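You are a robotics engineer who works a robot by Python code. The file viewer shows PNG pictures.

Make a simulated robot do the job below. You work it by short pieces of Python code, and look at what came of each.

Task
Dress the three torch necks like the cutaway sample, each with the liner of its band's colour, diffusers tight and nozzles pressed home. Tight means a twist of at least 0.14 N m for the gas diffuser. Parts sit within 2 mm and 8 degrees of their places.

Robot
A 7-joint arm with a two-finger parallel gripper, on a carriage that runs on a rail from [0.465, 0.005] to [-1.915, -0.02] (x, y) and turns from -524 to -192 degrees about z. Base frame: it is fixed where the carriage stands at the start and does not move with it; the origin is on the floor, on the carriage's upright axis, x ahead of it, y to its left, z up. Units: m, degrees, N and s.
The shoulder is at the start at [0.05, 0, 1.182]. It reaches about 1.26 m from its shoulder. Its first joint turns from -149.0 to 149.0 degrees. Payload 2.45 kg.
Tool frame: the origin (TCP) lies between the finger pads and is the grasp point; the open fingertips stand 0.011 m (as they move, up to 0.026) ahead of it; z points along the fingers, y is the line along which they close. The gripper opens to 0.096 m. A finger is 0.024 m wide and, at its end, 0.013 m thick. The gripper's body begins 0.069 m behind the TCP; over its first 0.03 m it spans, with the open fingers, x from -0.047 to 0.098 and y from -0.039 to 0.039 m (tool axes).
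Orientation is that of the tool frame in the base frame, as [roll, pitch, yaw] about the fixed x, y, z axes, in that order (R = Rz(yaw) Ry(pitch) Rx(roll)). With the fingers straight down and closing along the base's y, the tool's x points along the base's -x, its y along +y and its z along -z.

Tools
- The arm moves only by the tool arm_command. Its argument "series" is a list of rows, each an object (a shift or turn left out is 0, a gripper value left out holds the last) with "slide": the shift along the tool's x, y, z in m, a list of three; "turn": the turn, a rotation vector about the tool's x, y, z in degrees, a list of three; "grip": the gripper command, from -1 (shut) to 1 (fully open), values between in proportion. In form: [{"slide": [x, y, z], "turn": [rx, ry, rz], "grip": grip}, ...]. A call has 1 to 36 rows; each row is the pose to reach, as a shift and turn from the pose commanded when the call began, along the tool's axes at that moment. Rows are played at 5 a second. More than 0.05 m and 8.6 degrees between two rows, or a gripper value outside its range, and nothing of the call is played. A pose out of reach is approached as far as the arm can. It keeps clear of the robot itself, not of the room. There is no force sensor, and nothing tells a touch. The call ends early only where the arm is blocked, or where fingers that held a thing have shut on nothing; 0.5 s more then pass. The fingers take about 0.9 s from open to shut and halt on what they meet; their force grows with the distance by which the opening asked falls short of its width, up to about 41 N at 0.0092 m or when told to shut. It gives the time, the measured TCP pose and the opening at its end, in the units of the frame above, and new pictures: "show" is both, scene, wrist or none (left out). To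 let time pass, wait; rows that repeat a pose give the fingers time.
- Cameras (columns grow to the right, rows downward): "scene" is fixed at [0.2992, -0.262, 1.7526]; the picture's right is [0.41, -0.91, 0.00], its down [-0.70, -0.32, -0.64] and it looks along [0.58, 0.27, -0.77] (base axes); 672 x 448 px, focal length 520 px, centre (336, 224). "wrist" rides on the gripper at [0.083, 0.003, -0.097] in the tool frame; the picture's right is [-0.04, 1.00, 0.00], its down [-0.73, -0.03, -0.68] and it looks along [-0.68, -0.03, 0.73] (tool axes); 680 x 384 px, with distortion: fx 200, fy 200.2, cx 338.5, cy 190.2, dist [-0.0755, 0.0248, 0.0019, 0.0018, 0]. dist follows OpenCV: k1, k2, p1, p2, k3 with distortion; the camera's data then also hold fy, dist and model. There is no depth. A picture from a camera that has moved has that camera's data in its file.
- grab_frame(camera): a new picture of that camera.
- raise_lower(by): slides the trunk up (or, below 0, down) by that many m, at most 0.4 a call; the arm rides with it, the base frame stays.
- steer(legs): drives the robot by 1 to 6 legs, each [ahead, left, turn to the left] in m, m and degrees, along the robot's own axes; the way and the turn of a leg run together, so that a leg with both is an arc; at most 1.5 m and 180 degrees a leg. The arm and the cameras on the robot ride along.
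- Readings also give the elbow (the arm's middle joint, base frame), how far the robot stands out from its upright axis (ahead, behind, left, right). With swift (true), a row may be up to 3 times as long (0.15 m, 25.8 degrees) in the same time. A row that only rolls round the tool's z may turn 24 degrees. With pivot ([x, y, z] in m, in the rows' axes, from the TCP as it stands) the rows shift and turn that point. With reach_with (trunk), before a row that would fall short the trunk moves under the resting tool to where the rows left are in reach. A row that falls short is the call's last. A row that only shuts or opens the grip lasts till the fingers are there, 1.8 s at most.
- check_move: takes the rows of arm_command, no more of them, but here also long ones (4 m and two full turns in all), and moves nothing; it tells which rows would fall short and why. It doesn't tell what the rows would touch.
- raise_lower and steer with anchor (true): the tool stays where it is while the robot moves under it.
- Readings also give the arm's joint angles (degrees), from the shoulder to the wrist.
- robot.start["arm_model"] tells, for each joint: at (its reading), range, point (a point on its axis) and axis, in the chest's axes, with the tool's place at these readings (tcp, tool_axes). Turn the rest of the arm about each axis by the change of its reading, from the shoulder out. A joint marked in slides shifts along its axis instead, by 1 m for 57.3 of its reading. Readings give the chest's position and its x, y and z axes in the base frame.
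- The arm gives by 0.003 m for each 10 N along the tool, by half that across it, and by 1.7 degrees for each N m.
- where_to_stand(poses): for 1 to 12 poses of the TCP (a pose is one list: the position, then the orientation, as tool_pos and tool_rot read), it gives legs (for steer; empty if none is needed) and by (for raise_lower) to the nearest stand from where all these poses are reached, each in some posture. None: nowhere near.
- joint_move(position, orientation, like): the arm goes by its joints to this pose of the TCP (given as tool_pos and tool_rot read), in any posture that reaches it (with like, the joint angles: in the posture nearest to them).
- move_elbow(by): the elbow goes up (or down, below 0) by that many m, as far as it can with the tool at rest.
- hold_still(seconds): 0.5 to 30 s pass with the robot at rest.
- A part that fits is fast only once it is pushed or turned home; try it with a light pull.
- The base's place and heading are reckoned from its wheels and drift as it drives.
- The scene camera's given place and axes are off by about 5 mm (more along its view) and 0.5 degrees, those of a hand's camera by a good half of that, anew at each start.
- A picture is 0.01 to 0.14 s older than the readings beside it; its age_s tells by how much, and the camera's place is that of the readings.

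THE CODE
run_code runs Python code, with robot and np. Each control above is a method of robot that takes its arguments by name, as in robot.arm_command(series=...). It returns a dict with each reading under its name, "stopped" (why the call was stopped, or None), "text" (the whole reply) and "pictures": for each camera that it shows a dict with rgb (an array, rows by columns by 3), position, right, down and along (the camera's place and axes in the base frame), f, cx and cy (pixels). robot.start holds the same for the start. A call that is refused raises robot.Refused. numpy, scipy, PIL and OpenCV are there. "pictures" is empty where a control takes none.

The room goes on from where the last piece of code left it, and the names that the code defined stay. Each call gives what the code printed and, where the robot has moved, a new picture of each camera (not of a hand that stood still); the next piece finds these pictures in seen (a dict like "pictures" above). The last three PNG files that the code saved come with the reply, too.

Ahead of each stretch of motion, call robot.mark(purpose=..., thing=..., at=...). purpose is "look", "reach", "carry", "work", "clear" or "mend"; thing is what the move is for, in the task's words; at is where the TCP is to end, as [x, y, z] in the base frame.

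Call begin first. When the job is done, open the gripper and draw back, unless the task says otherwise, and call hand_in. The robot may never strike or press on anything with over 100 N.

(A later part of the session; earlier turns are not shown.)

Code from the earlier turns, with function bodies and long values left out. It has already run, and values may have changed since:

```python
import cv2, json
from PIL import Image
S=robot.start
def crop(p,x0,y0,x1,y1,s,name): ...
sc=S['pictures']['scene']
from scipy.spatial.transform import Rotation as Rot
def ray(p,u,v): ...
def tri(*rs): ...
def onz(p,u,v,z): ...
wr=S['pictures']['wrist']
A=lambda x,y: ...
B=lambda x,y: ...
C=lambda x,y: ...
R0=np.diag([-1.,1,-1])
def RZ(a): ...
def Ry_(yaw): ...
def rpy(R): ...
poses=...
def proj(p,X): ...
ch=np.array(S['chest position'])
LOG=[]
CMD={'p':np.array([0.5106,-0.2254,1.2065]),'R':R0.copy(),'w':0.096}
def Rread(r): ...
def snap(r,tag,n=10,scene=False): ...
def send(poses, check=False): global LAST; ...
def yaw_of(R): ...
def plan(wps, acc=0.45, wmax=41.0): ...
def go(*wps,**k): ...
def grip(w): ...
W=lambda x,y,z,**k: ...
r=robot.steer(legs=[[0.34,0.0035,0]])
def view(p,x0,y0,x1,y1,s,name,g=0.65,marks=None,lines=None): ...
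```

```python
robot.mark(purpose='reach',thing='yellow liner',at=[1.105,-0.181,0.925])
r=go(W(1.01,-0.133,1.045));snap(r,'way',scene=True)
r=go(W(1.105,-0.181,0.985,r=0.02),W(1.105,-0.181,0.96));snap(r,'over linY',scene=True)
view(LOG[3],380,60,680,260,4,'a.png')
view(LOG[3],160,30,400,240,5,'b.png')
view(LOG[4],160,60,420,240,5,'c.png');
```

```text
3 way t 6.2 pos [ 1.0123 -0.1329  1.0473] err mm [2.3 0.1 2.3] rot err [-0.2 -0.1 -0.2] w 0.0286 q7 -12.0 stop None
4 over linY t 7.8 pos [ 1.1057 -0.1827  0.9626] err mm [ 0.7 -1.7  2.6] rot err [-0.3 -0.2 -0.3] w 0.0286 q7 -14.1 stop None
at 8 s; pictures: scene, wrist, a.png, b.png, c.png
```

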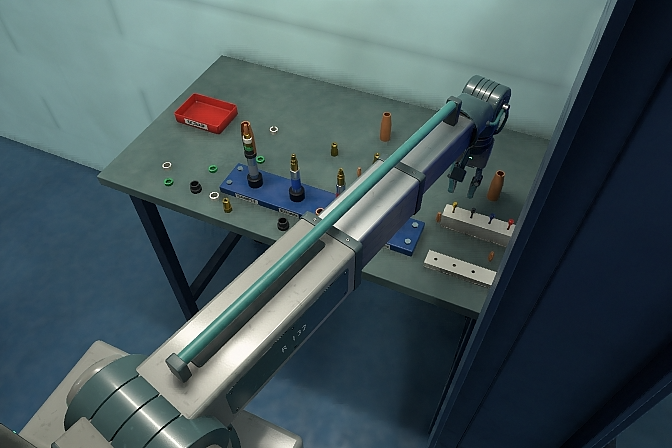

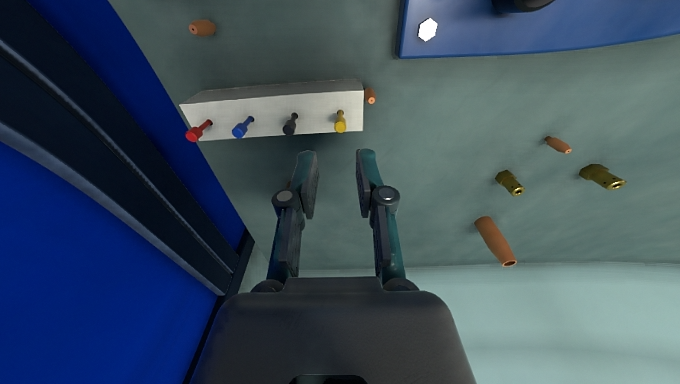

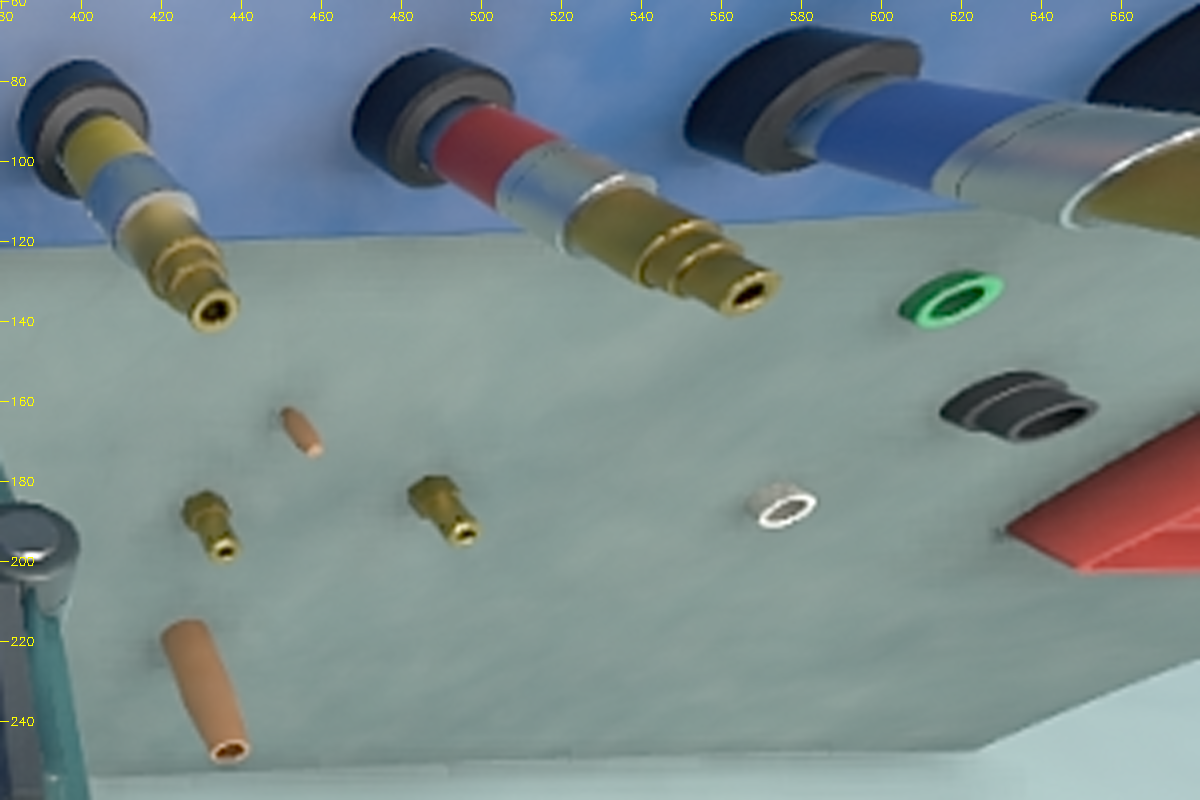

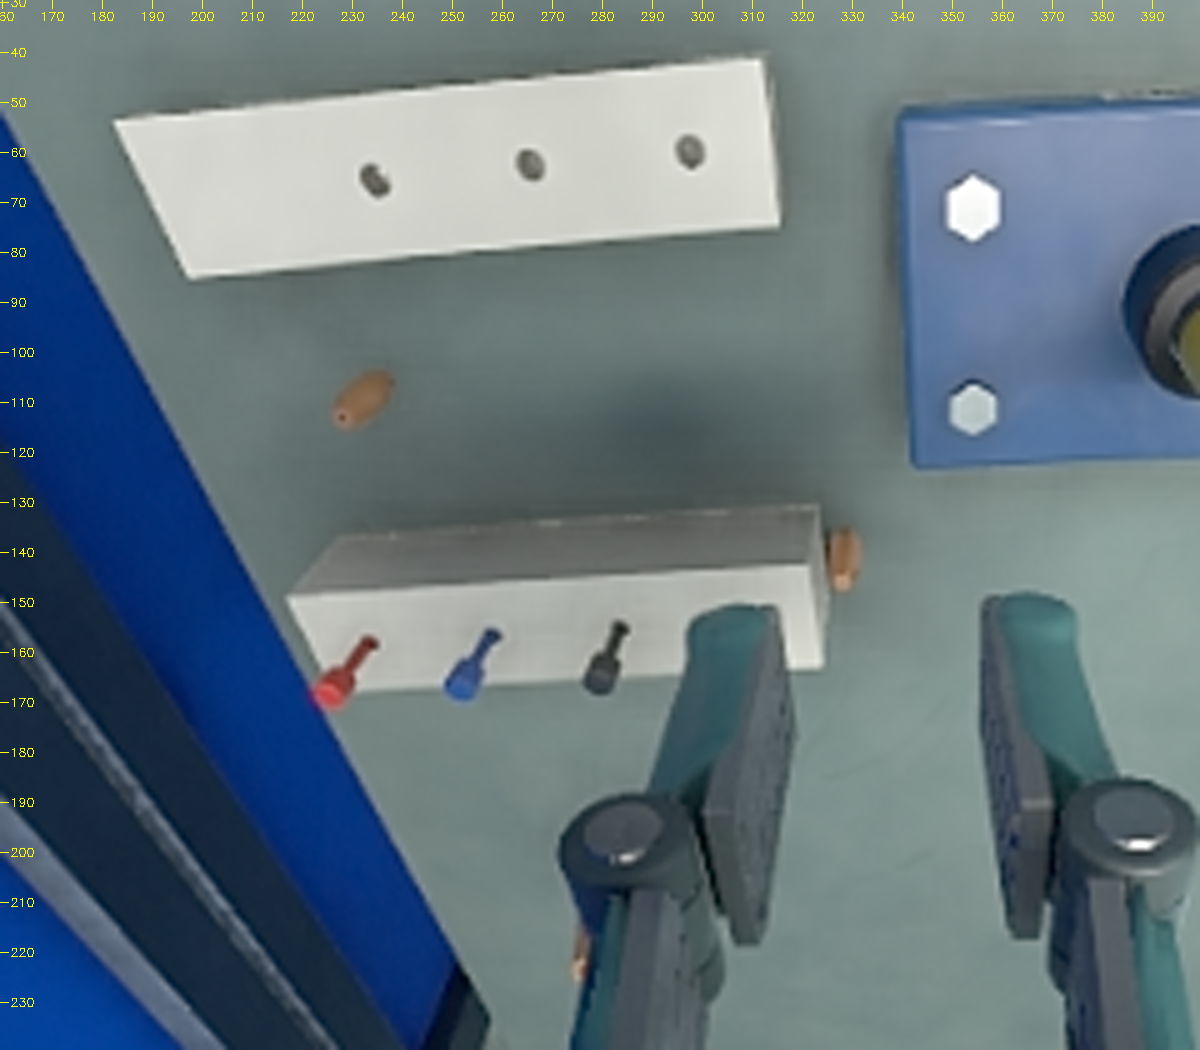

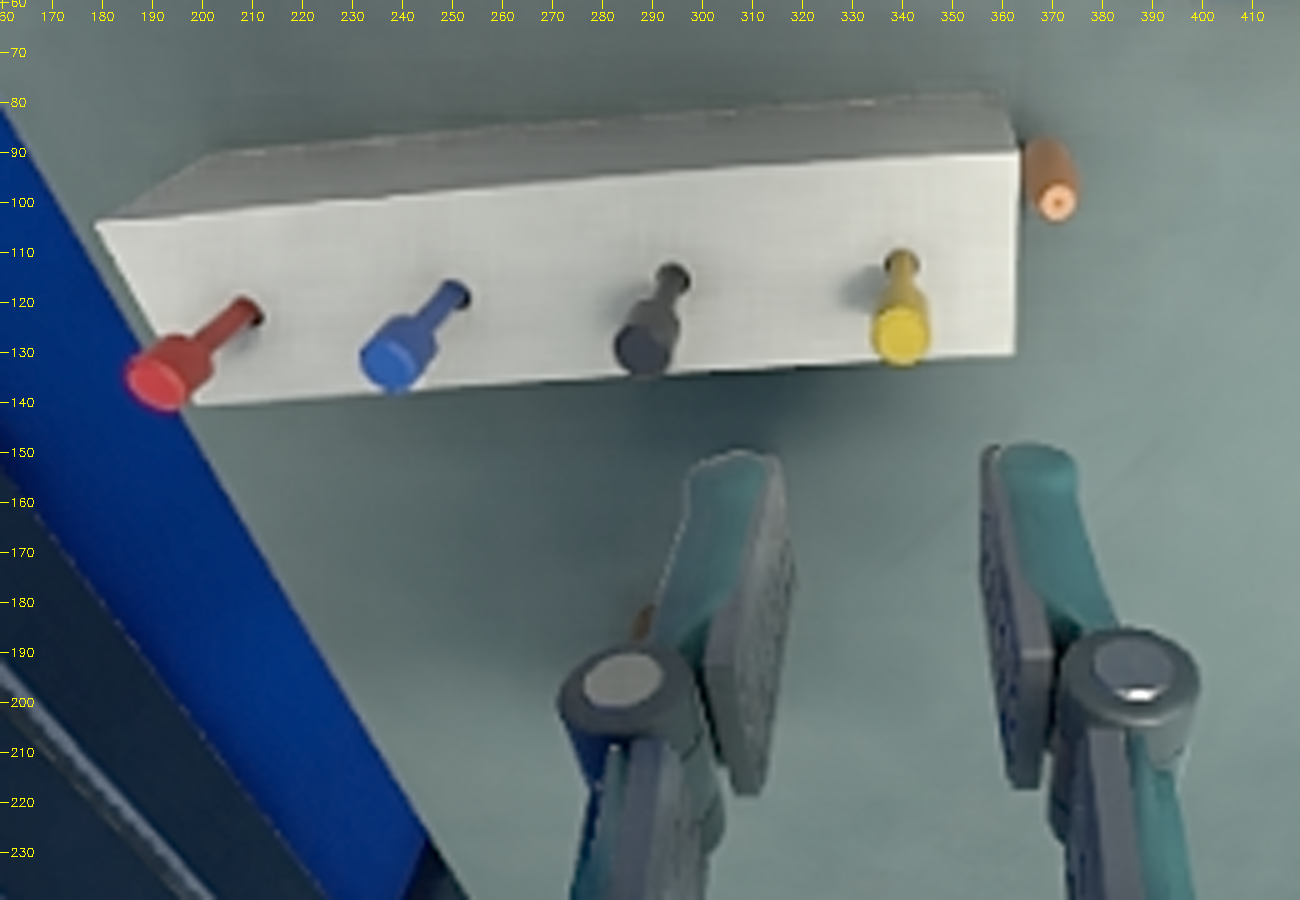

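```python
for p in LOG:
    Rc=np.c_[p['right'],p['down'],p['along']]
    print(p['tR'].T@(p['position']-p['tp']),Rot.from_matrix(p['tR'].T@Rc).as_rotvec(degrees=True))
a=view(LOG[0],215,155,285,250,9,None,g=0.6);b=view(LOG[0],395,155,465,250,9,None,g=0.6)
Image.fromarray(np.hstack([a,b])).save('a.png')
m={'img':(LOG[1]['img']+LOG[2]['img']+LOG[3]['img']+LOG[4]['img'])/4}
view(m,285,140,390,230,12,'b.png',g=0.5);
view(LOG[1],285,140,390,230,12,'c.png',g=0.5);
```

```text
[ 0.0805  0.0045 -0.0958] [-32.8368 -34.3506  87.6786]
[ 0.0819  0.0041 -0.0969] [-32.8525 -34.3588  87.7171]
[ 0.0806  0.0039 -0.0975] [-32.9641 -34.2409  87.6248]
[ 0.0808  0.004  -0.096 ] [-33.0508 -34.331   87.659 ]
[ 0.08    0.0055 -0.0961] [-33.0049 -34.1467  87.5705]
at 8 s; pictures: a.png, b.png, c.png
```

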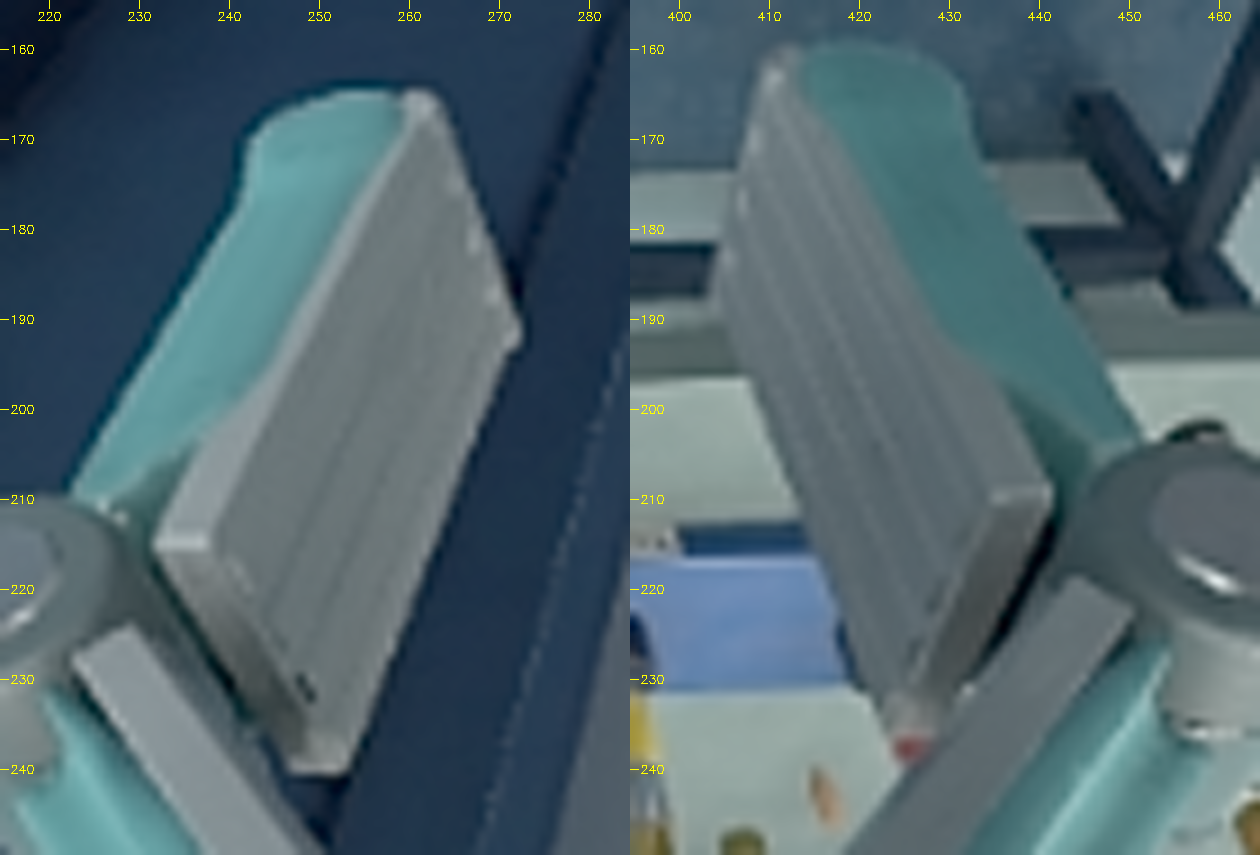

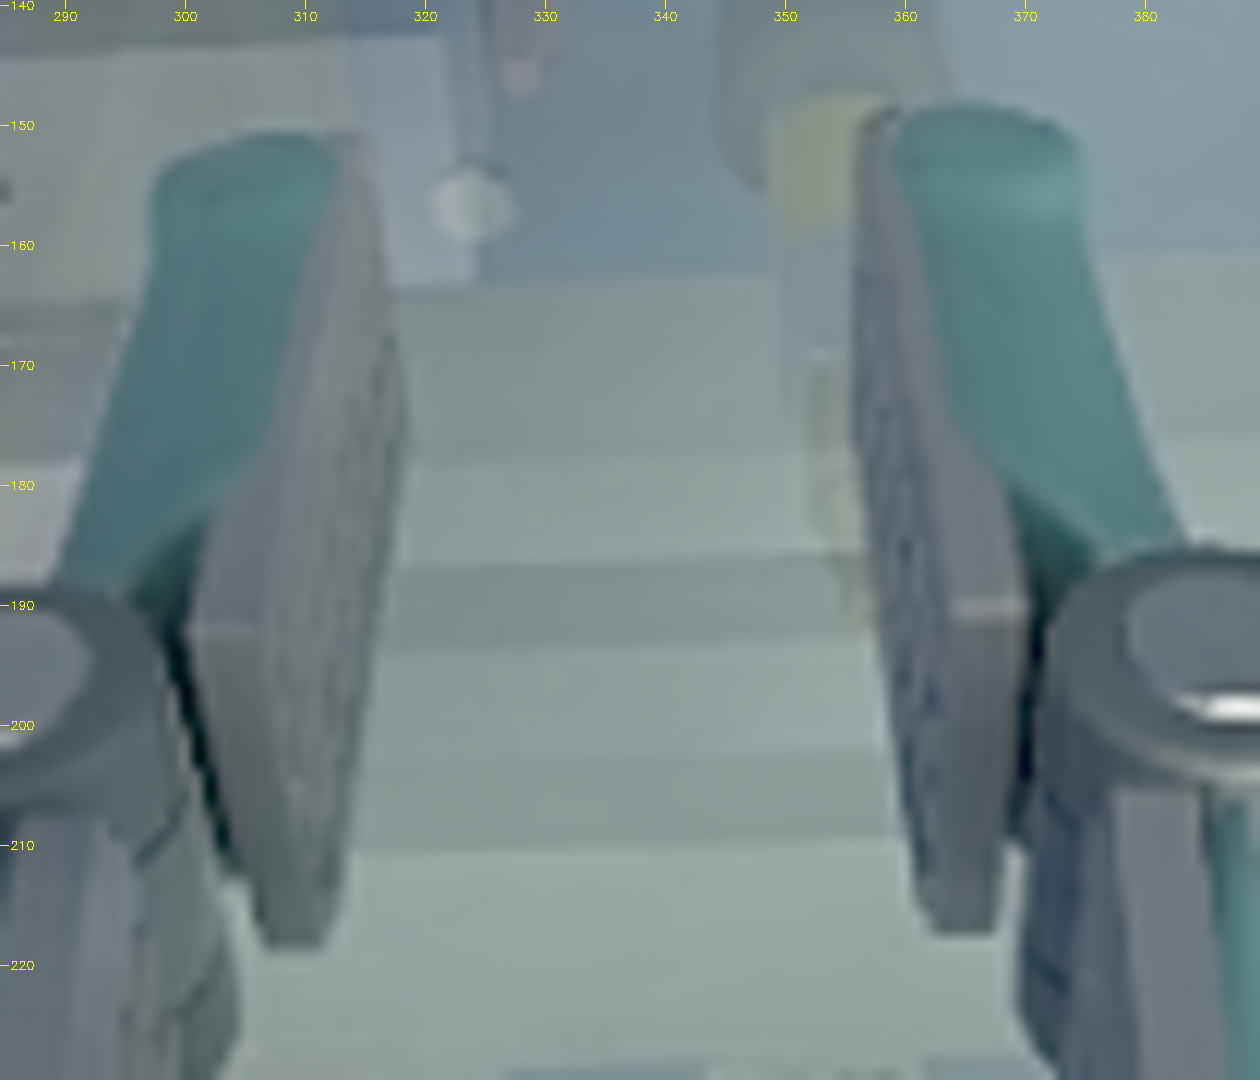

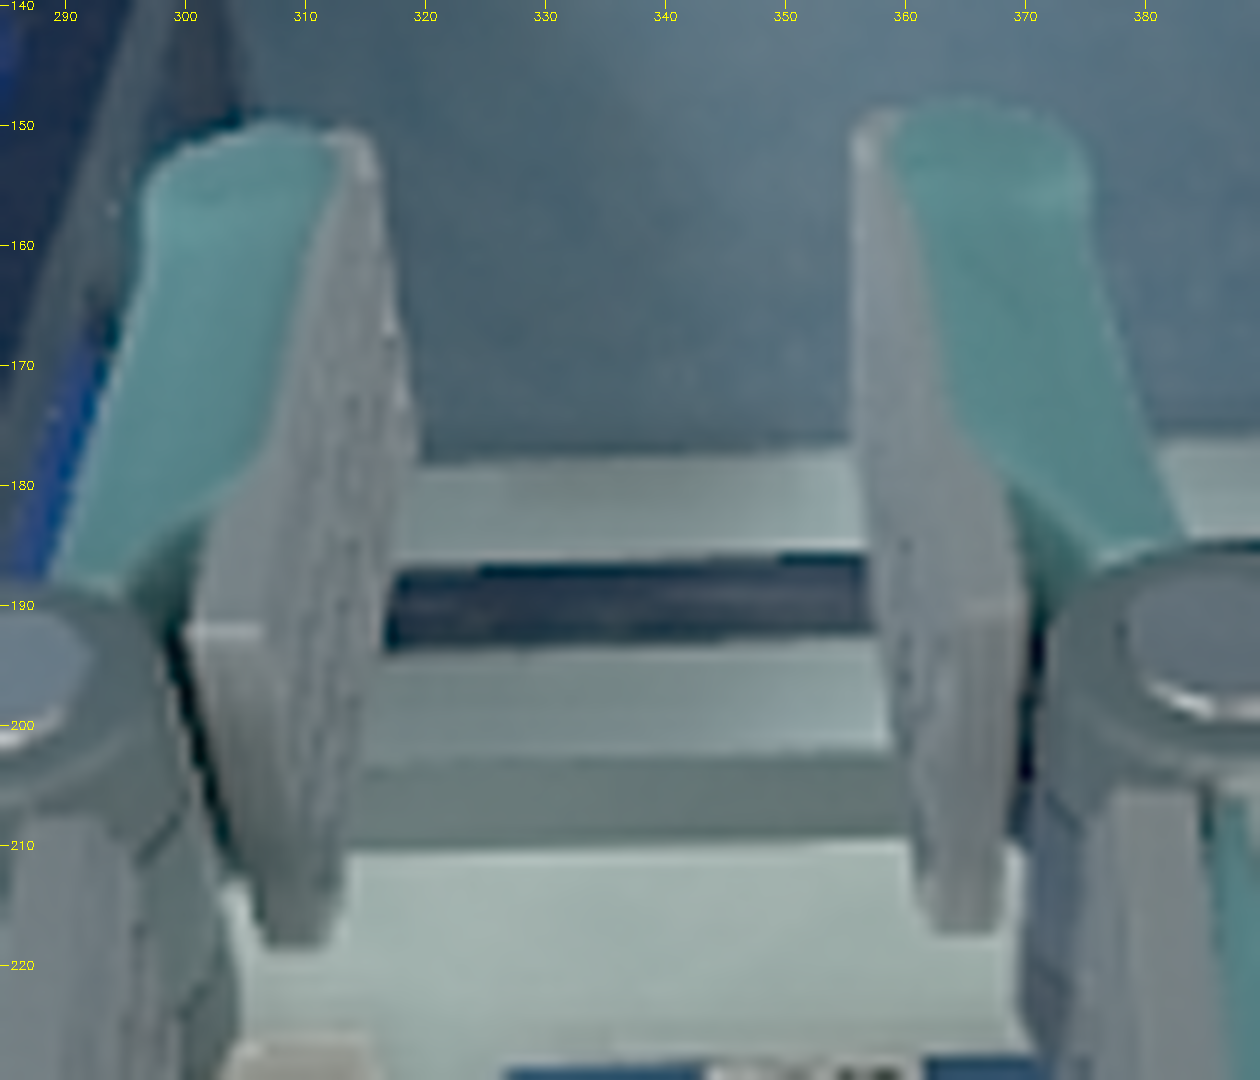

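```python
from scipy.optimize import least_squares
def camR(p):
    U,_,Vt=np.linalg.svd(np.c_[p['right'],p['down'],p['along']]);return U@Vt
Rg=Rot.from_matrix([p['tR'].T@camR(p) for p in LOG]).mean().as_matrix()
tg=np.mean([p['tR'].T@(p['position']-p['tp']) for p in LOG],0)
print(tg,Rg.T)
for p in LOG:
    R=camR(p)@Rg.T;t=p['position']-R@tg
    print(1e3*(t-p['cp']),1e3*(p['tp']-p['cp']),Rot.from_matrix(R@p['cR'].T).as_rotvec(degrees=True))
DIST=np.array([-0.0755,0.0248,0.0019,0.0018,0])
def pc(Xc,f=200.,cx=338.0,cy=189.7):
    x=Xc[:,0]/Xc[:,2];y=Xc[:,1]/Xc[:,2];k1,k2,p1,p2,k3=DIST;r2=x*x+y*y;q=1+k1*r2+k2*r2*r2
    return np.stack([cx+f*(x*q+2*p1*x*y+p2*(r2+2*x*x)),cy+f*1.001*(y*q+p1*(r2+2*y*y)+2*p2*x*y)],-1)
# pad inner-face corners: near tip, far tip, near root, far root ; left(-y), right(+y)
obs={0.0959:[[(262.3,163.7),(272.4,191.8),(237.8,215),(252.6,241.2)],[(409.5,158.7),(403.2,187),(434.8,209.6),(423.5,237)]],
     0.0286:[[(315.3,150.3),(318.8,176.5),(306.2,192.2),(312.2,219.2)],[(355.9,148.5),(355.6,175),(364.1,190.3),(361.8,217.8)]]}
def res(x):
    t=x[:3];R=Rg@Rot.from_rotvec(x[3:6]).as_matrix();hw,Lp,z1,z2=x[6:10];o=[]
    for (w,ob),zt in zip(obs.items(),(z1,z2)):
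        for s,uv in zip((-1,1),ob):
            X=np.array([[hw,s*w/2,zt],[-hw,s*w/2,zt],[hw,s*w/2,zt-Lp],[-hw,s*w/2,zt-Lp]])
            o+=list((pc((X-t)@R)-uv).ravel()/0.5)
    return np.r_[o,x[3:6]/0.005,(z1-0.011)/0.0005,(z2-0.0258)/0.0005]
s=least_squares(res,np.r_[tg,0,0,0,0.012,0.04,0.011,0.026],x_scale=1e-3)
print(s.x,np.degrees(s.x[3:6]),s.fun.round(1),np.sqrt(np.diag(np.linalg.inv(s.jac.T@s.jac))))
```

```text
[ 0.0808  0.0044 -0.0965] [[-0.0412  0.9992 -0.0005]
 [-0.7336 -0.0306 -0.6789]
 [-0.6783 -0.0276  0.7343]]
[-0.4149  0.1209 -0.4559] [-0.6  0.2  0.2] [-0.0893 -0.0705  0.0401]
[-1.8381  0.1244  0.2172] [-0.7  0.7 -0.2] [-0.2703 -0.1822 -0.0962]
[-11.642   -2.6088   0.3262] [-11.8  -2.2  -0.7] [-0.2717 -0.1881 -0.2597]
[ 2.3767 -0.246   1.9282] [2.3 0.1 2.3] [-0.1548 -0.1966 -0.2126]
[ 1.4198 -0.2917  2.1826] [ 0.7 -1.7  2.6] [-0.2152 -0.1609 -0.1732]
[ 0.0837  0.0045 -0.0954  0.009   0.0011  0.0013  0.0116  0.043   0.011   0.0258] [0.5168 0.0627 0.0726] [-0.8  1.3 -2.5 -2.3 -0.  -0.3  1.2  0.6  2.2  0.4  2.  -1.3  0.2 -0.8 -1.2  0.7 -0.6 -0.5 -0.6 -0.6  4.1 -0.2  2.9  1.2  0.5 -0.1 -0.  -0.2 -4.5
  0.2 -2.9  1.5  1.8  0.2  0.3 -0.1  0.1] [0.0004 0.0005 0.0007 0.004  0.0034 0.0018 0.0001 0.0003 0.0004 0.0004]
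at 8 s; pictures: none, as the robot has not moved
```

```python
def res(x):
    t=x[:3];R=Rg@Rot.from_rotvec(x[3:6]).as_matrix();hw,Lp,z1,z2,e1,e2,e3=x[6:13];o=[]
    for (w,ob),zt in zip(obs.items(),(z1,z2)):
        for s,uv in zip((-1,1),ob):
            X=np.array([[hw,s*(w/2+e1),zt],[-hw,s*(w/2+e1),zt],[hw,s*(w/2+e2),zt-Lp],[-hw,s*(w/2+e3),zt-Lp]])
            o+=list((pc((X-t)@R)-uv).ravel()/0.5)
    return np.r_[o,x[3:6]/0.005,(z1-0.011)/0.0005,(z2-0.0258)/0.0005]
s=least_squares(res,np.r_[tg,0,0,0,0.012,0.04,0.011,0.026,0,0,0],x_scale=1e-3)
print(s.x,np.degrees(s.x[3:6]),s.fun.round(1),np.sqrt(np.diag(np.linalg.inv(s.jac.T@s.jac))))
L=LOG
def T(*a): return tri(*[ray(LOG[i],u+.5,v+.5) for i,u,v in a])
print('red neck',T((2,438.7,186.8),(3,567,132.8)))
print('linR',T((2,233,196.5),(3,225.3,168.3),(4,190.6,136.5)))
print('linB',T((2,252,195.2),(3,251.7,166.7),(4,237,133)))
print('holeR',T((2,238.5,187.3),(3,233.4,158.2),(4,208.6,122.2)))
print('holeB',T((2,256.5,186.3),(3,258,156.7),(4,250.4,118.7)))
print('bolt',T((2,324,156.8),(3,354.2,111.5),(4,427.5,29)))
print('corner',T((2,226.5,181),(3,217,149),(4,178.5,104)))
print('t2',T((3,328,145.5),(4,371,100)))
view(LOG[3],375,65,455,150,14,'a.png');view(LOG[3],460,65,585,145,10,'b.png');view(LOG[4],315,75,385,140,16,'c.png');
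```

```text
[ 0.0865  0.0047 -0.0963 -0.0019  0.0005  0.0014  0.012   0.043   0.0108  0.026   0.0001  0.0013  0.0015] [-0.1063  0.0306  0.0828] [ 1.   1.8 -0.4 -1.6 -0.6 -0.3  0.7  0.1  0.3  1.1 -0.1 -0.5  0.8 -0.8 -0.5  0.3 -0.4 -0.5 -0.2 -0.3  0.5 -0.5 -0.6  0.7  0.2 -0.  -0.3  0.2 -1.
 -0.3  0.6  0.8 -0.4  0.1  0.3 -0.4  0.4] [0.0005 0.0005 0.0009 0.0045 0.0035 0.0018 0.0001 0.0004 0.0004 0.0004 0.0002 0.0002 0.0002]
red neck (array([1.0106, 0.0557, 0.9957]), [np.float64(0.0010836517261091287), np.float64(0.0010836517261092072)])
linR (array([ 1.0955, -0.3025,  0.9127]), [np.float64(0.0008257286847490428), np.float64(0.0005649581807379884), np.float64(0.0002679794777406757)])
linB (array([ 1.0962, -0.2629,  0.9104]), [np.float64(0.0006286082461826304), np.float64(0.0005371356450471647), np.float64(0.00013548986155257017)])
holeR (array([ 1.0962, -0.3016,  0.8845]), [np.float64(0.0008478886003407378), np.float64(0.0006609417575592477), np.float64(0.0005611810183128451)])
holeB (array([ 1.0956, -0.2608,  0.8845]), [np.float64(0.0009984253295736868), np.float64(0.000718069773311273), np.float64(0.0007822496003736264)])
bolt (array([ 1.0368, -0.1115,  0.8731]), [np.float64(0.0010808978480058632), np.float64(0.00082784443618402), np.float64(0.0005720922435356343)])
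corner (array([ 1.0781, -0.3214,  0.884 ]), [np.float64(0.0008860594333537998), np.float64(0.0010534018513217907), np.float64(0.0005185626562048403)])
t2 (array([ 1.0863, -0.1508,  0.8782]), [np.float64(0.000213720688825229), np.float64(0.0002137206888251802)])
at 8 s; pictures: a.png, b.png, c.png
```

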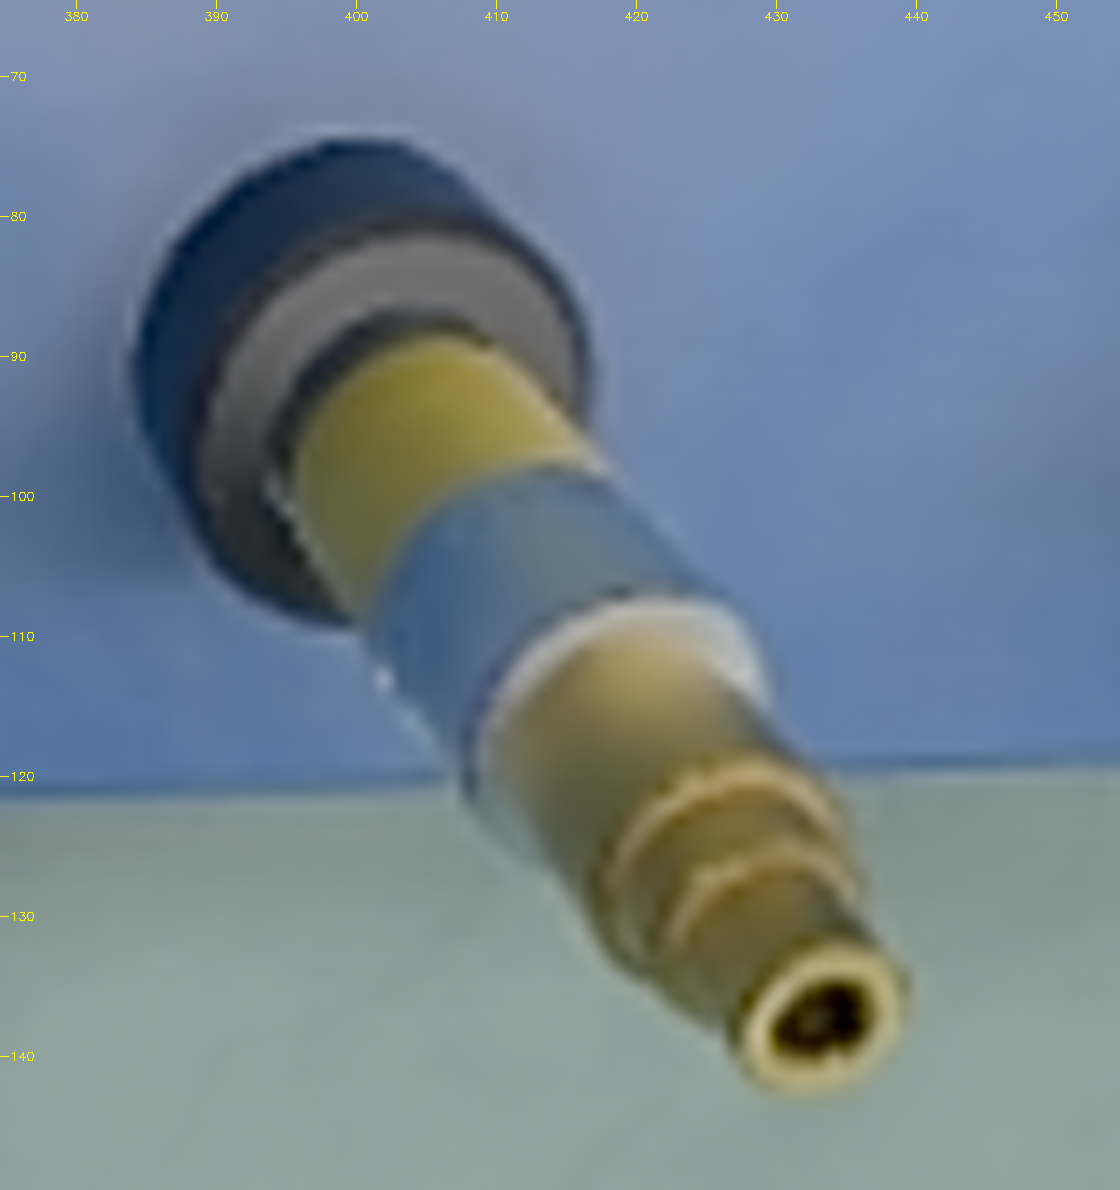

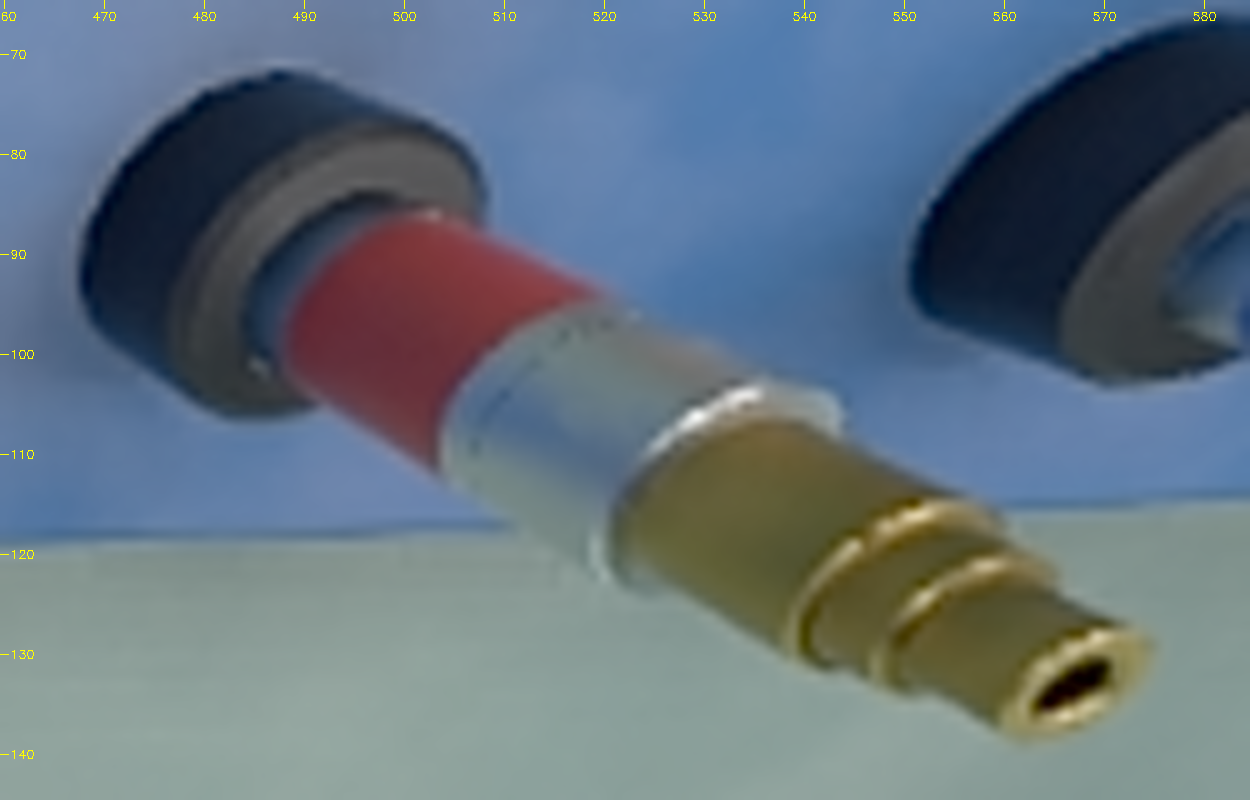

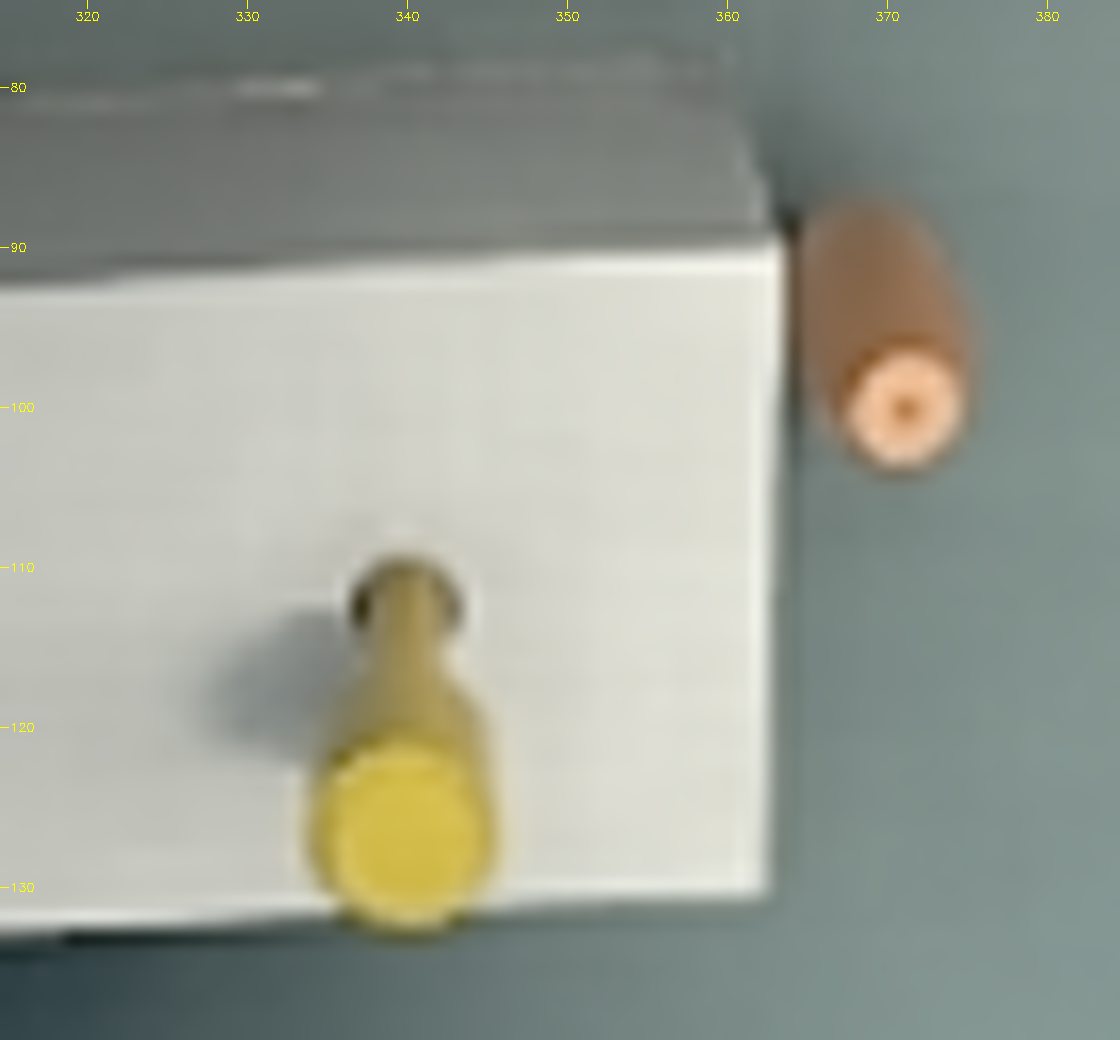

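```python
src=r'''
from scipy.ndimage import map_coordinates
def par(n,v,s):
    PAR[n]=float(v);PRI[n]=(float(v),float(s))
class Tr(dict):
    def __init__(s,d): dict.__init__(s,d);s.used=set()
    def __getitem__(s,k): s.used.add(k);return dict.__getitem__(s,k)
def rv(a): return cv2.Rodrigues(np.radians(np.array(a,float)))[0]
def ztip(w):
    # mm; parallel linkage
    return 26-55*(1-np.sqrt(1-((w-20)/2/55)**2))
def addpic(i,sp=0.38,sr=0.07):
    p=LOG[i];R=camR(p)@Rg.T;t=p['position']-R@tg
    p['mR']=Rot.from_matrix([R,p['tR']]).mean().as_matrix();p['mp']=500*(p['position']-p['mR']@tg+p['tp'])
    for j in range(6): par(f'p{i}_{j}',0,sp if j<3 else sr)
    im=p['img'];Y=im@np.array([.299,.587,.114],np.float32)
    p['ycc']=[Y,0.5*(im[...,0]-Y),0.5*(im[...,2]-Y)]
    p['mask']=handmask(p['w']*1e3)
def tool(P,i):
    p=LOG[i];return p['mp']+[P[f'p{i}_{j}'] for j in range(3)],rv([P[f'p{i}_{j}'] for j in range(3,6)])@p['mR']
def he(P): return np.array([P['hx'],P['hy'],P['hz']]),Rg@rv([P['ha'],P['hb'],P['hc']])
def cam(P,i):
    t,R=tool(P,i);a,B=he(P);return t+R@a,R@B
def pr(P,i,X):
    c,R=cam(P,i);return pc((np.atleast_2d(X)-c)@R,P['f'])
def wray(i,u,v,P=None):
    P=P or PAR;K=np.array([[P['f'],0,338.],[0,P['f']*1.001,189.7],[0,0,1]])
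    xy=cv2.undistortPointsIter(np.array([[[u,v]]],float),K,DIST,None,None,(3,100,1e-9))[0,0]
    c,R=cam(P,i);d=R@np.r_[xy,1];return c,d/np.linalg.norm(d)
def wz(i,u,v,z):
    o,d=wray(i,u,v);return o+d*(z-o[2])/d[2]
def handmask(w):
    a,B=he(PAR);m=np.zeros((384,680),np.uint8);zt=ztip(w)
    def box(xs,yz):
        X=np.array([[x,s*y,z] for x in xs for y,z in yz]);uv=pc((X-a)@B)
        cv2.fillConvexPoly(m,cv2.convexHull((uv*16).astype(np.int32)),1,8,4)
    for s in(-1,1):
        h=w/2
        box((-12,12),[(h,zt),(h+13,zt),(h,zt-43),(h+14,zt-43)])
        box((-17,17),[(h+3,zt-36),(h+19,zt-36),(h+3,zt-54),(h+19,zt-54)])
        box((-14,14),[(h+3,zt-45),(h+17,zt-45),(12,-72),(32,-72)])
    m[272:,185:490]=1
    return cv2.dilate(m,np.ones((3,3),np.uint8))
class Rev:
    # body of revolution; pose(P,i)->(origin,R); prof(P)->[(r,z)..] outer, bottom to top; inner(P)->[(r,z)] extra circles
    def __init__(s,pose,prof,inner=None,zmin=-1e9,zmax=1e9,wt=1): s.pose,s.prof,s.inner,s.zmin,s.zmax,s.wt=pose,prof,inner,zmin,zmax,wt
    def pts(s,P,i,n=36):
        o,R=s.pose(P,i);c=R.T@(cam(P,i)[0]-o);pf=s.prof(P);X=[];Tn=[];K=[]
        th=np.arange(n)*2*np.pi/n;cs,sn=np.cos(th),np.sin(th)
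        for k,ls in((0,pf),(1,s.inner(P) if s.inner else [])):
            for r,z in ls:
                X.append(np.c_[r*cs,r*sn,z+0*cs]);Tn.append(np.c_[-sn,cs,0*cs]*r*2*np.pi/n);K+=[k]*n
        az=np.arctan2(c[1],c[0]);D=np.hypot(c[0],c[1]);t=(np.arange(10)+.5)/10
        for (r0,z0),(r1,z1) in zip(pf,pf[1:]):
            if z1==z0: continue
            a=np.arccos(np.clip((r0+(r1-r0)/(z1-z0)*(c[2]-z0))/D,-1,1))
            for sg in(-1,1):
                e=np.array([np.cos(az+sg*a),np.sin(az+sg*a),0]);A=r0*e+[0,0,z0];B=r1*e+[0,0,z1]
                X.append(A+t[:,None]*(B-A));Tn.append(np.tile((B-A)/10,(10,1)));K+=[0]*10
        X=np.vstack(X);return o+X@R.T,np.vstack(Tn)@R.T,np.array(K),X
    def gap(s,P,i,Xw,front=False):
        o,R=s.pose(P,i);c=R.T@(cam(P,i)[0]-o);X=(Xw-o)@R;pf=np.array(s.prof(P))
        g=np.vstack([np.linspace(a,b,max(2,int(abs(b[1]-a[1])/0.25))) for a,b in zip(pf,pf[1:])])
        t=(g[None,:,1]-c[2])/(X[:,2:3]-c[2]+1e-9)
        d=np.hypot(c[0]+t*(X[:,0:1]-c[0]),c[1]+t*(X[:,1:2]-c[1]))-g[None,:,0]
        d[t<0]=99
        if front: d[t>0.9995]=99
        return d.min(1)
    def vis(s,P,i):
        X,Tn,K,Xl=s.pts(P,i)
        return np.where(K==0,s.gap(P,i,X)>-0.02,s.gap(P,i,X,True)>-0.02)&(Xl[:,2]>s.zmin)&(Xl[:,2]<s.zmax)
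class Lines:
    def __init__(s,fn,n=30,wt=1): s.fn,s.n,s.wt=fn,n,wt
    def pts(s,P,i):
        t=(np.arange(s.n)+1)/(s.n+1);X=[];Tn=[]
        for A,B in s.fn(P):
            A=np.array(A);B=np.array(B);X.append(A+t[:,None]*(B-A));Tn.append(np.tile((B-A)/s.n,(s.n,1)))
        return np.vstack(X),np.vstack(Tn),None,None
    def vis(s,P,i): return np.ones(len(s.pts(P,i)[0]),bool)
def present(i): return [k for k in OBJ if SPAN.get(k,(0,1e9))[0]<=i<=SPAN.get(k,(0,1e9))[1]]
def samples(i,k):
    ob=OBJ[k];X,Tn,_,_=ob.pts(PAR,i);c,R=cam(PAR,i);Xc=(X-c)@R
    ok=(Xc[:,2]>20)&(np.hypot(Xc[:,0],Xc[:,1])<2.1*Xc[:,2])
    uv=pc(Xc,PAR['f']);ok&=(uv[:,0]>4)&(uv[:,0]<675)&(uv[:,1]>4)&(uv[:,1]<379)
    if not ok.any(): return None
    ok&=ob.vis(PAR,i);id_=np.where(ok)[0]
    id_=id_[LOG[i]['mask'][uv[id_,1].round().astype(int),uv[id_,0].round().astype(int)]==0]
    for k2 in present(i):
        if k2!=k and hasattr(OBJ[k2],'gap') and len(id_):
            o2=OBJ[k2].pose(PAR,i)[0];d=X[id_,:2]-c[:2];t=np.clip(d@(o2-c)[:2]/((d*d).sum(1)+1e-9),0,1)
            if np.linalg.norm(c[:2]+t[:,None]*d-o2[:2],axis=1).min()>22: continue
            id_=id_[OBJ[k2].gap(PAR,i,X[id_],True)>1.3*Xc[id_,2]/200]
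    if len(id_)<4: return None
    t=(pc((X[id_]+Tn[id_]*.01-c)@R,PAR['f'])-uv[id_])*100;l=np.linalg.norm(t,axis=1)+1e-9
    return id_,uv[id_],np.c_[-t[:,1],t[:,0]]/l[:,None],l
def measure(i,k,rng=2.):
    s=samples(i,k);MEAS.pop((i,k),None)
    if s is None or (i,k) in SKIP: return
    id_,uv,n,l=s;d=np.arange(-rng-.5,rng+.501,.125);Q=uv[:,None]+d[None,:,None]*n[:,None]
    G=0
    for ch in LOG[i]['ycc']:
        v=cv2.remap(ch,Q[...,0].astype(np.float32),Q[...,1].astype(np.float32),cv2.INTER_CUBIC);G=G+(v[:,8:]-v[:,:-8])**2
    G=np.sqrt(G);d=d[4:-4];j=(G*np.exp(-.5*(d/rng)**2)).argmax(1);g=G[np.arange(len(j)),j]
    w=np.maximum(G-0.6*g[:,None],0)*(abs(d[None]-d[j][:,None])<1.01);e=(w*d).sum(1)/(w.sum(1)+1e-9)
    ok=(g>5)&(j>0)&(j<len(d)-1)
    if ok.sum()<4: return
    rad=np.hypot(uv[:,0]-338,uv[:,1]-190)/200
    wt=np.sqrt(np.minimum(l/3,1))*np.minimum(g/25,1)/(0.25*np.sqrt(1+rad**4))*OBJ[k].wt
    MEAS[i,k]=(id_[ok],(uv+e[:,None]*n)[ok],n[ok],wt[ok])
def eres(P,i,k):
    id_,uv,n,wt=MEAS[i,k];return ((pr(P,i,OBJ[k].pts(P,i)[0][id_])-uv)*n).sum(1)*wt
def lin(fn,rob=True):
    P=Tr(PAR);r=fn(P);ks=sorted(P.used);J=np.zeros((len(r),len(ks)));P=dict(PAR)
    for j,k in enumerate(ks):
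        P[k]+=1e-3;J[:,j]=(fn(P)-r)*1e3;P[k]=PAR[k]
    w=1/(1+(r/1.5)**2) if rob else np.ones(len(r))
    return ks,J.T@(J*w[:,None]),J.T@(r*w),np.array([PAR[k] for k in ks])
def solve(pics,rngs=(2,1.5,1.2),objs=None):
    global COV,IDX
    for rng in rngs:
        for i in pics:
            for k in present(i):
                if objs is None or k in objs:
                    if rng: measure(i,k,rng)
                    LIN.pop((i,k),None)
                    if (i,k) in MEAS: LIN[i,k]=lin(lambda P:eres(P,i,k))
        for k,f in EXTRA.items(): LIN[k]=lin(f,False)
        ks=list(PAR);IDX={k:j for j,k in enumerate(ks)};x=np.array([PAR[k] for k in ks]);m,s=np.array([PRI[k] for k in ks]).T
        H=np.diag(1/s**2);b=(x-m)/s**2
        for kk,h,g,x0 in LIN.values():
            ix=[IDX[k] for k in kk];H[np.ix_(ix,ix)]+=h;b[ix]+=g+h@(x[ix]-x0)
        COV=np.linalg.inv(H);x=x-COV@b
        for k,v in zip(ks,x): PAR[k]=float(v)
def show(*pre):
    for q in pre: print('  '.join(f'{k}={PAR[k]:.2f}({np.sqrt(COV[IDX[k],IDX[k]]):.2f})' for k in PAR if k.startswith(q)))
def ov(i,x0,y0,x1,y1,s,name,g=0.65,objs=None):
    ms=[samples(i,k) for k in (objs or present(i))];ms=[m[1] for m in ms if m is not None]
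    return view(LOG[i],x0,y0,x1,y1,s,name,g,marks=np.vstack(ms) if ms else None)
I3=np.eye(3)
def stand(k,x,y,s=5):
    par(k+'.x',x,s);par(k+'.y',y,s);return lambda P,i:(np.array([P[k+'.x'],P[k+'.y'],P['zt']]),I3)
def point(name,ob,sig=0.6):
    X=tri(*[wray(*o) for o in ob])[0]
    for j in range(3): par(f'pt.{name}{j}',X[j],50)
    EXTRA['pt'+name]=lambda P:np.concatenate([(pr(P,i,[[P[f'pt.{name}{j}'] for j in range(3)]])[0]-[u,v])/sig for i,u,v in ob])
'''
exec(src)
PAR={};PRI={};OBJ={};SPAN={};MEAS={};LIN={};EXTRA={};SKIP=set()
for k,v in zip(('hx','hy','hz'),(82,4,-96.7)): par(k,v,2.5)
PAR['hx']=85.5;PAR['hy']=4.6
for k in('ha','hb','hc'): par(k,0,0.35)
par('f',200,0.3)
for k,v,s_ in(('fg.hw',12,.3),('fg.L',43,3),('fg.z1',11,.4),('fg.z2',25.8,.4),('fg.e1',0,.4),('fg.e2',1,1),('fg.e3',1,1)): par(k,v,s_)
def fres(P):
    t,R=he(P);hw,Lp=P['fg.hw'],P['fg.L'];o=[]
    for (w,ob),zt in zip(obs.items(),(P['fg.z1'],P['fg.z2'])):
        h=w*500
        for s,uv in zip((-1,1),ob):
            X=np.array([[hw,s*(h+P['fg.e1']),zt],[-hw,s*(h+P['fg.e1']),zt],[hw,s*(h+P['fg.e2']),zt-Lp],[-hw,s*(h+P['fg.e3']),zt-Lp]])
            o+=list((pc((X-t)@R,P['f'])-uv).ravel()/0.6)
    return np.array(o)
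EXTRA['fing']=fres
for i in(2,3,4): addpic(i)
solve([],(0,0))
point('nR',[(2,438.7,186.8),(3,567,132.8)]);point('lR',[(2,233,196.5),(3,225.3,168.3),(4,190.6,136.5)]);point('lB',[(2,252,195.2),(3,251.7,166.7),(4,237,133)])
point('bolt',[(2,324,156.8),(3,354.2,111.5),(4,427.5,29)]);point('cor',[(2,226.5,181),(3,217,149),(4,178.5,104)]);point('t2',[(3,328,145.5),(4,371.2,100.1)])
point('b2',[(2,321.2,133),(3,354.2,71.2)]);point('h1',[(2,239.5,128.3),(3,234.6,65.5)]);point('h3',[(2,282.5,125.2),(3,297.7,59.8)])
point('g3',[(2,520.2,169.3),(3,619.3,135)]);point('w3',[(2,505,204.4),(3,576.4,187)]);point('d2',[(2,439.8,209.8),(3,496,193.2),(4,617,184)],1.)
point('t1',[(2,407.3,195.5),(3,458.3,172.3),(4,568.5,150.5)],1.)
solve([],(0,0,0));show('h','fg','p2','p3','p4',*['pt.'+k[2:] for k in EXTRA if k[:2]=='pt'])
```

```text
hx=86.43(0.51)  hy=4.62(0.36)  hz=-95.70(0.74)  ha=-0.25(0.18)  hb=0.05(0.15)  hc=0.06(0.12)
fg.hw=11.98(0.13)  fg.L=42.76(0.37)  fg.z1=10.85(0.31)  fg.z2=25.92(0.31)  fg.e1=0.02(0.20)  fg.e2=1.22(0.22)  fg.e3=1.39(0.24)
p2_0=0.21(0.36)  p2_1=0.14(0.36)  p2_2=0.17(0.36)  p2_3=0.03(0.06)  p2_4=-0.03(0.07)  p2_5=0.01(0.07)
p3_0=-0.32(0.33)  p3_1=-0.24(0.32)  p3_2=-0.15(0.34)  p3_3=-0.05(0.06)  p3_4=0.03(0.07)  p3_5=0.00(0.06)
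p4_0=0.11(0.36)  p4_1=0.10(0.35)  p4_2=-0.02(0.36)  p4_3=0.01(0.07)  p4_4=-0.01(0.07)  p4_5=-0.01(0.07)
pt.nR0=1005.34(1.18)  pt.nR1=56.03(1.58)  pt.nR2=996.08(1.59)
pt.lR0=1088.48(1.77)  pt.lR1=-299.85(2.58)  pt.lR2=915.39(3.03)
pt.lB0=1089.14(2.07)  pt.lB1=-260.89(2.20)  pt.lB2=913.33(3.63)
pt.bolt0=1031.92(0.80)  pt.bolt1=-111.30(0.71)  pt.bolt2=873.23(1.76)
pt.cor0=1071.17(1.29)  pt.cor1=-318.01(2.35)  pt.cor2=887.53(2.82)
pt.t20=1081.78(1.61)  pt.t21=-150.60(0.72)  pt.t22=877.00(3.68)
pt.b20=982.89(1.50)  pt.b21=-111.58(0.79)  pt.b22=870.41(4.17)
pt.h10=969.27(1.47)  pt.h11=-260.76(2.52)  pt.h12=861.32(4.83)
pt.h30=968.51(1.38)  pt.h31=-180.16(1.28)  pt.h32=861.37(4.51)
pt.g30=1091.68(2.73)  pt.g31=317.14(4.88)  pt.g32=854.39(3.65)
pt.w30=1202.91(4.71)  pt.w31=339.11(6.39)  pt.w32=858.28(4.50)
pt.d20=1189.13(2.35)  pt.d21=155.51(3.28)  pt.d22=881.51(2.34)
pt.t10=1139.79(1.92)  pt.t11=67.14(2.57)  pt.t12=878.22(2.37)
at 8 s; pictures: none, as the robot has not moved
```

```python
def rz(i,u,v,xy):
    o,d=wray(i,u,v);t=((np.array(xy)-o[:2])@d[:2])/(d[:2]@d[:2]);X=o+t*d;return np.array([np.linalg.norm(X[:2]-xy),X[2]]).round(1)
def nearz(i,u,v,xy,r):
    o,d=wray(i,u,v);n=np.linalg.norm(d[:2]);t=((np.array(xy)-o[:2])@d[:2])/n**2;m=np.linalg.norm((o+t*d)[:2]-xy);t-=np.sqrt(max(r*r-m*m,0))/n;return round((o+t*d)[2],1)
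xy=(1005.34,56.03)
for nm,a,b in [('collar',(474,101.5),(497,74.7)),('band',(496,107),(513,89.5)),('b1',(530,126),(548,111)),('b2',(545,131.7),(562,119)),('b3',(557,135.7),(570,125.5))]: print(nm,rz(3,*a,xy),rz(3,*b,xy))
for nm,a,r_ in [('plate',(473.5,79.5),17),('ctop',(483,84.5),17),('tube0',(489.5,88),9),('band0',(493,90),9),('band1',(509,99.5),9),('sh',(525.5,108.5),9),('b1',(544.5,119),7.5),('b2',(553,124),6)]: print(nm,nearz(3,*a,xy,r_))
print(wz(3,433,137.4,996),wz(2,517.5,184.5,996))
xs=(1004,279)
for nm,a,r_ in [('ins0',(569,161.5),12),('ins1',(579,164),12),('g0',(588,170),9.5),('g1',(593,173),9.5),('w0',(604,179),10),('w1',(612,184),10),('dtop',(622,191.5),7)]: print(nm,nearz(2,*a,xs,r_))
print(rz(2,648,211,xs),rz(2,646,208,xs),rz(2,535,140,xs))
for uv in [(203.8,121.5),(291.8,114),(295.8,133.6),(212.6,139.8)]: print(wz(2,*uv,861.3))
for uv in [(178.5,104),(363.5,90),(362.5,130.5),(198,141)]: print(wz(4,*uv,887))
for uv in [(310.5,121),(317.5,163.5),(591,110.5)]: print(wz(2,*uv,868))
for uv in [(171,85),(559,249),(400,69)]: print(wz(2,*uv,849))
for uv in [(339.8,112.6),(294,115.5),(250.4,118.7),(208.6,122.2)]: print(wz(4,*uv,887))
for uv in [(339.8,127),(288,129.5),(237,133),(190.6,136.5)]: print(wz(4,*uv,913))
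```

```text
collar [ 18.6 876.6] [ 17.  878.2]
band [ 10.7 913.9] [ 10.6 915.4]
b1 [  8.9 966.8] [  7.2 967.8]
b2 [  6.7 982.4] [  6.3 983.5]
b3 [  4.9 992.9] [  4.8 992.9]
plate 867.4
ctop 889.7
tube0 892.9
band0 900.3
band1 930.6
sh 955.5
b1 977.9
b2 986.2
[1007.0929  -54.2741  996.    ] [1004.271   166.6804  996.    ]
ins0 954.8
ins1 965.6
g0 978.1
g1 985.0
w0 998.6
w1 1008.4
dtop 1019.7
[   2.  1045.4] [   0.5 1042. ] [  0.9 877.6]
[ 951.7358 -321.7954  861.3   ]
[ 949.17  -159.615  861.3  ]
[ 986.2171 -159.417   861.3   ]
[ 988.7261 -322.5367  861.3   ]
[1071.2485 -318.3985  887.    ]
[1070.0149 -158.7038  887.    ]
[1105.8237 -158.3154  887.    ]
[1107.5754 -319.4812  887.    ]
[ 960.6228 -128.059   868.    ]
[1050.318  -126.1033  868.    ]
[957.7592 346.0908 868.    ]
[ 890.905  -355.7021  849.    ]
[1459.0089  672.6966  849.    ]
[889.9742  18.1831 849.    ]
[1088.0295 -178.5787  887.    ]
[1088.5377 -218.9247  887.    ]
[1088.9476 -258.8696  887.    ]
[1089.4119 -299.2451  887.    ]
[1088.9898 -178.7144  913.    ]
[1088.9823 -219.3121  913.    ]
[1089.3514 -261.2909  913.    ]
[1089.6762 -301.9372  913.    ]
at 8 s; pictures: none, as the robot has not moved
```

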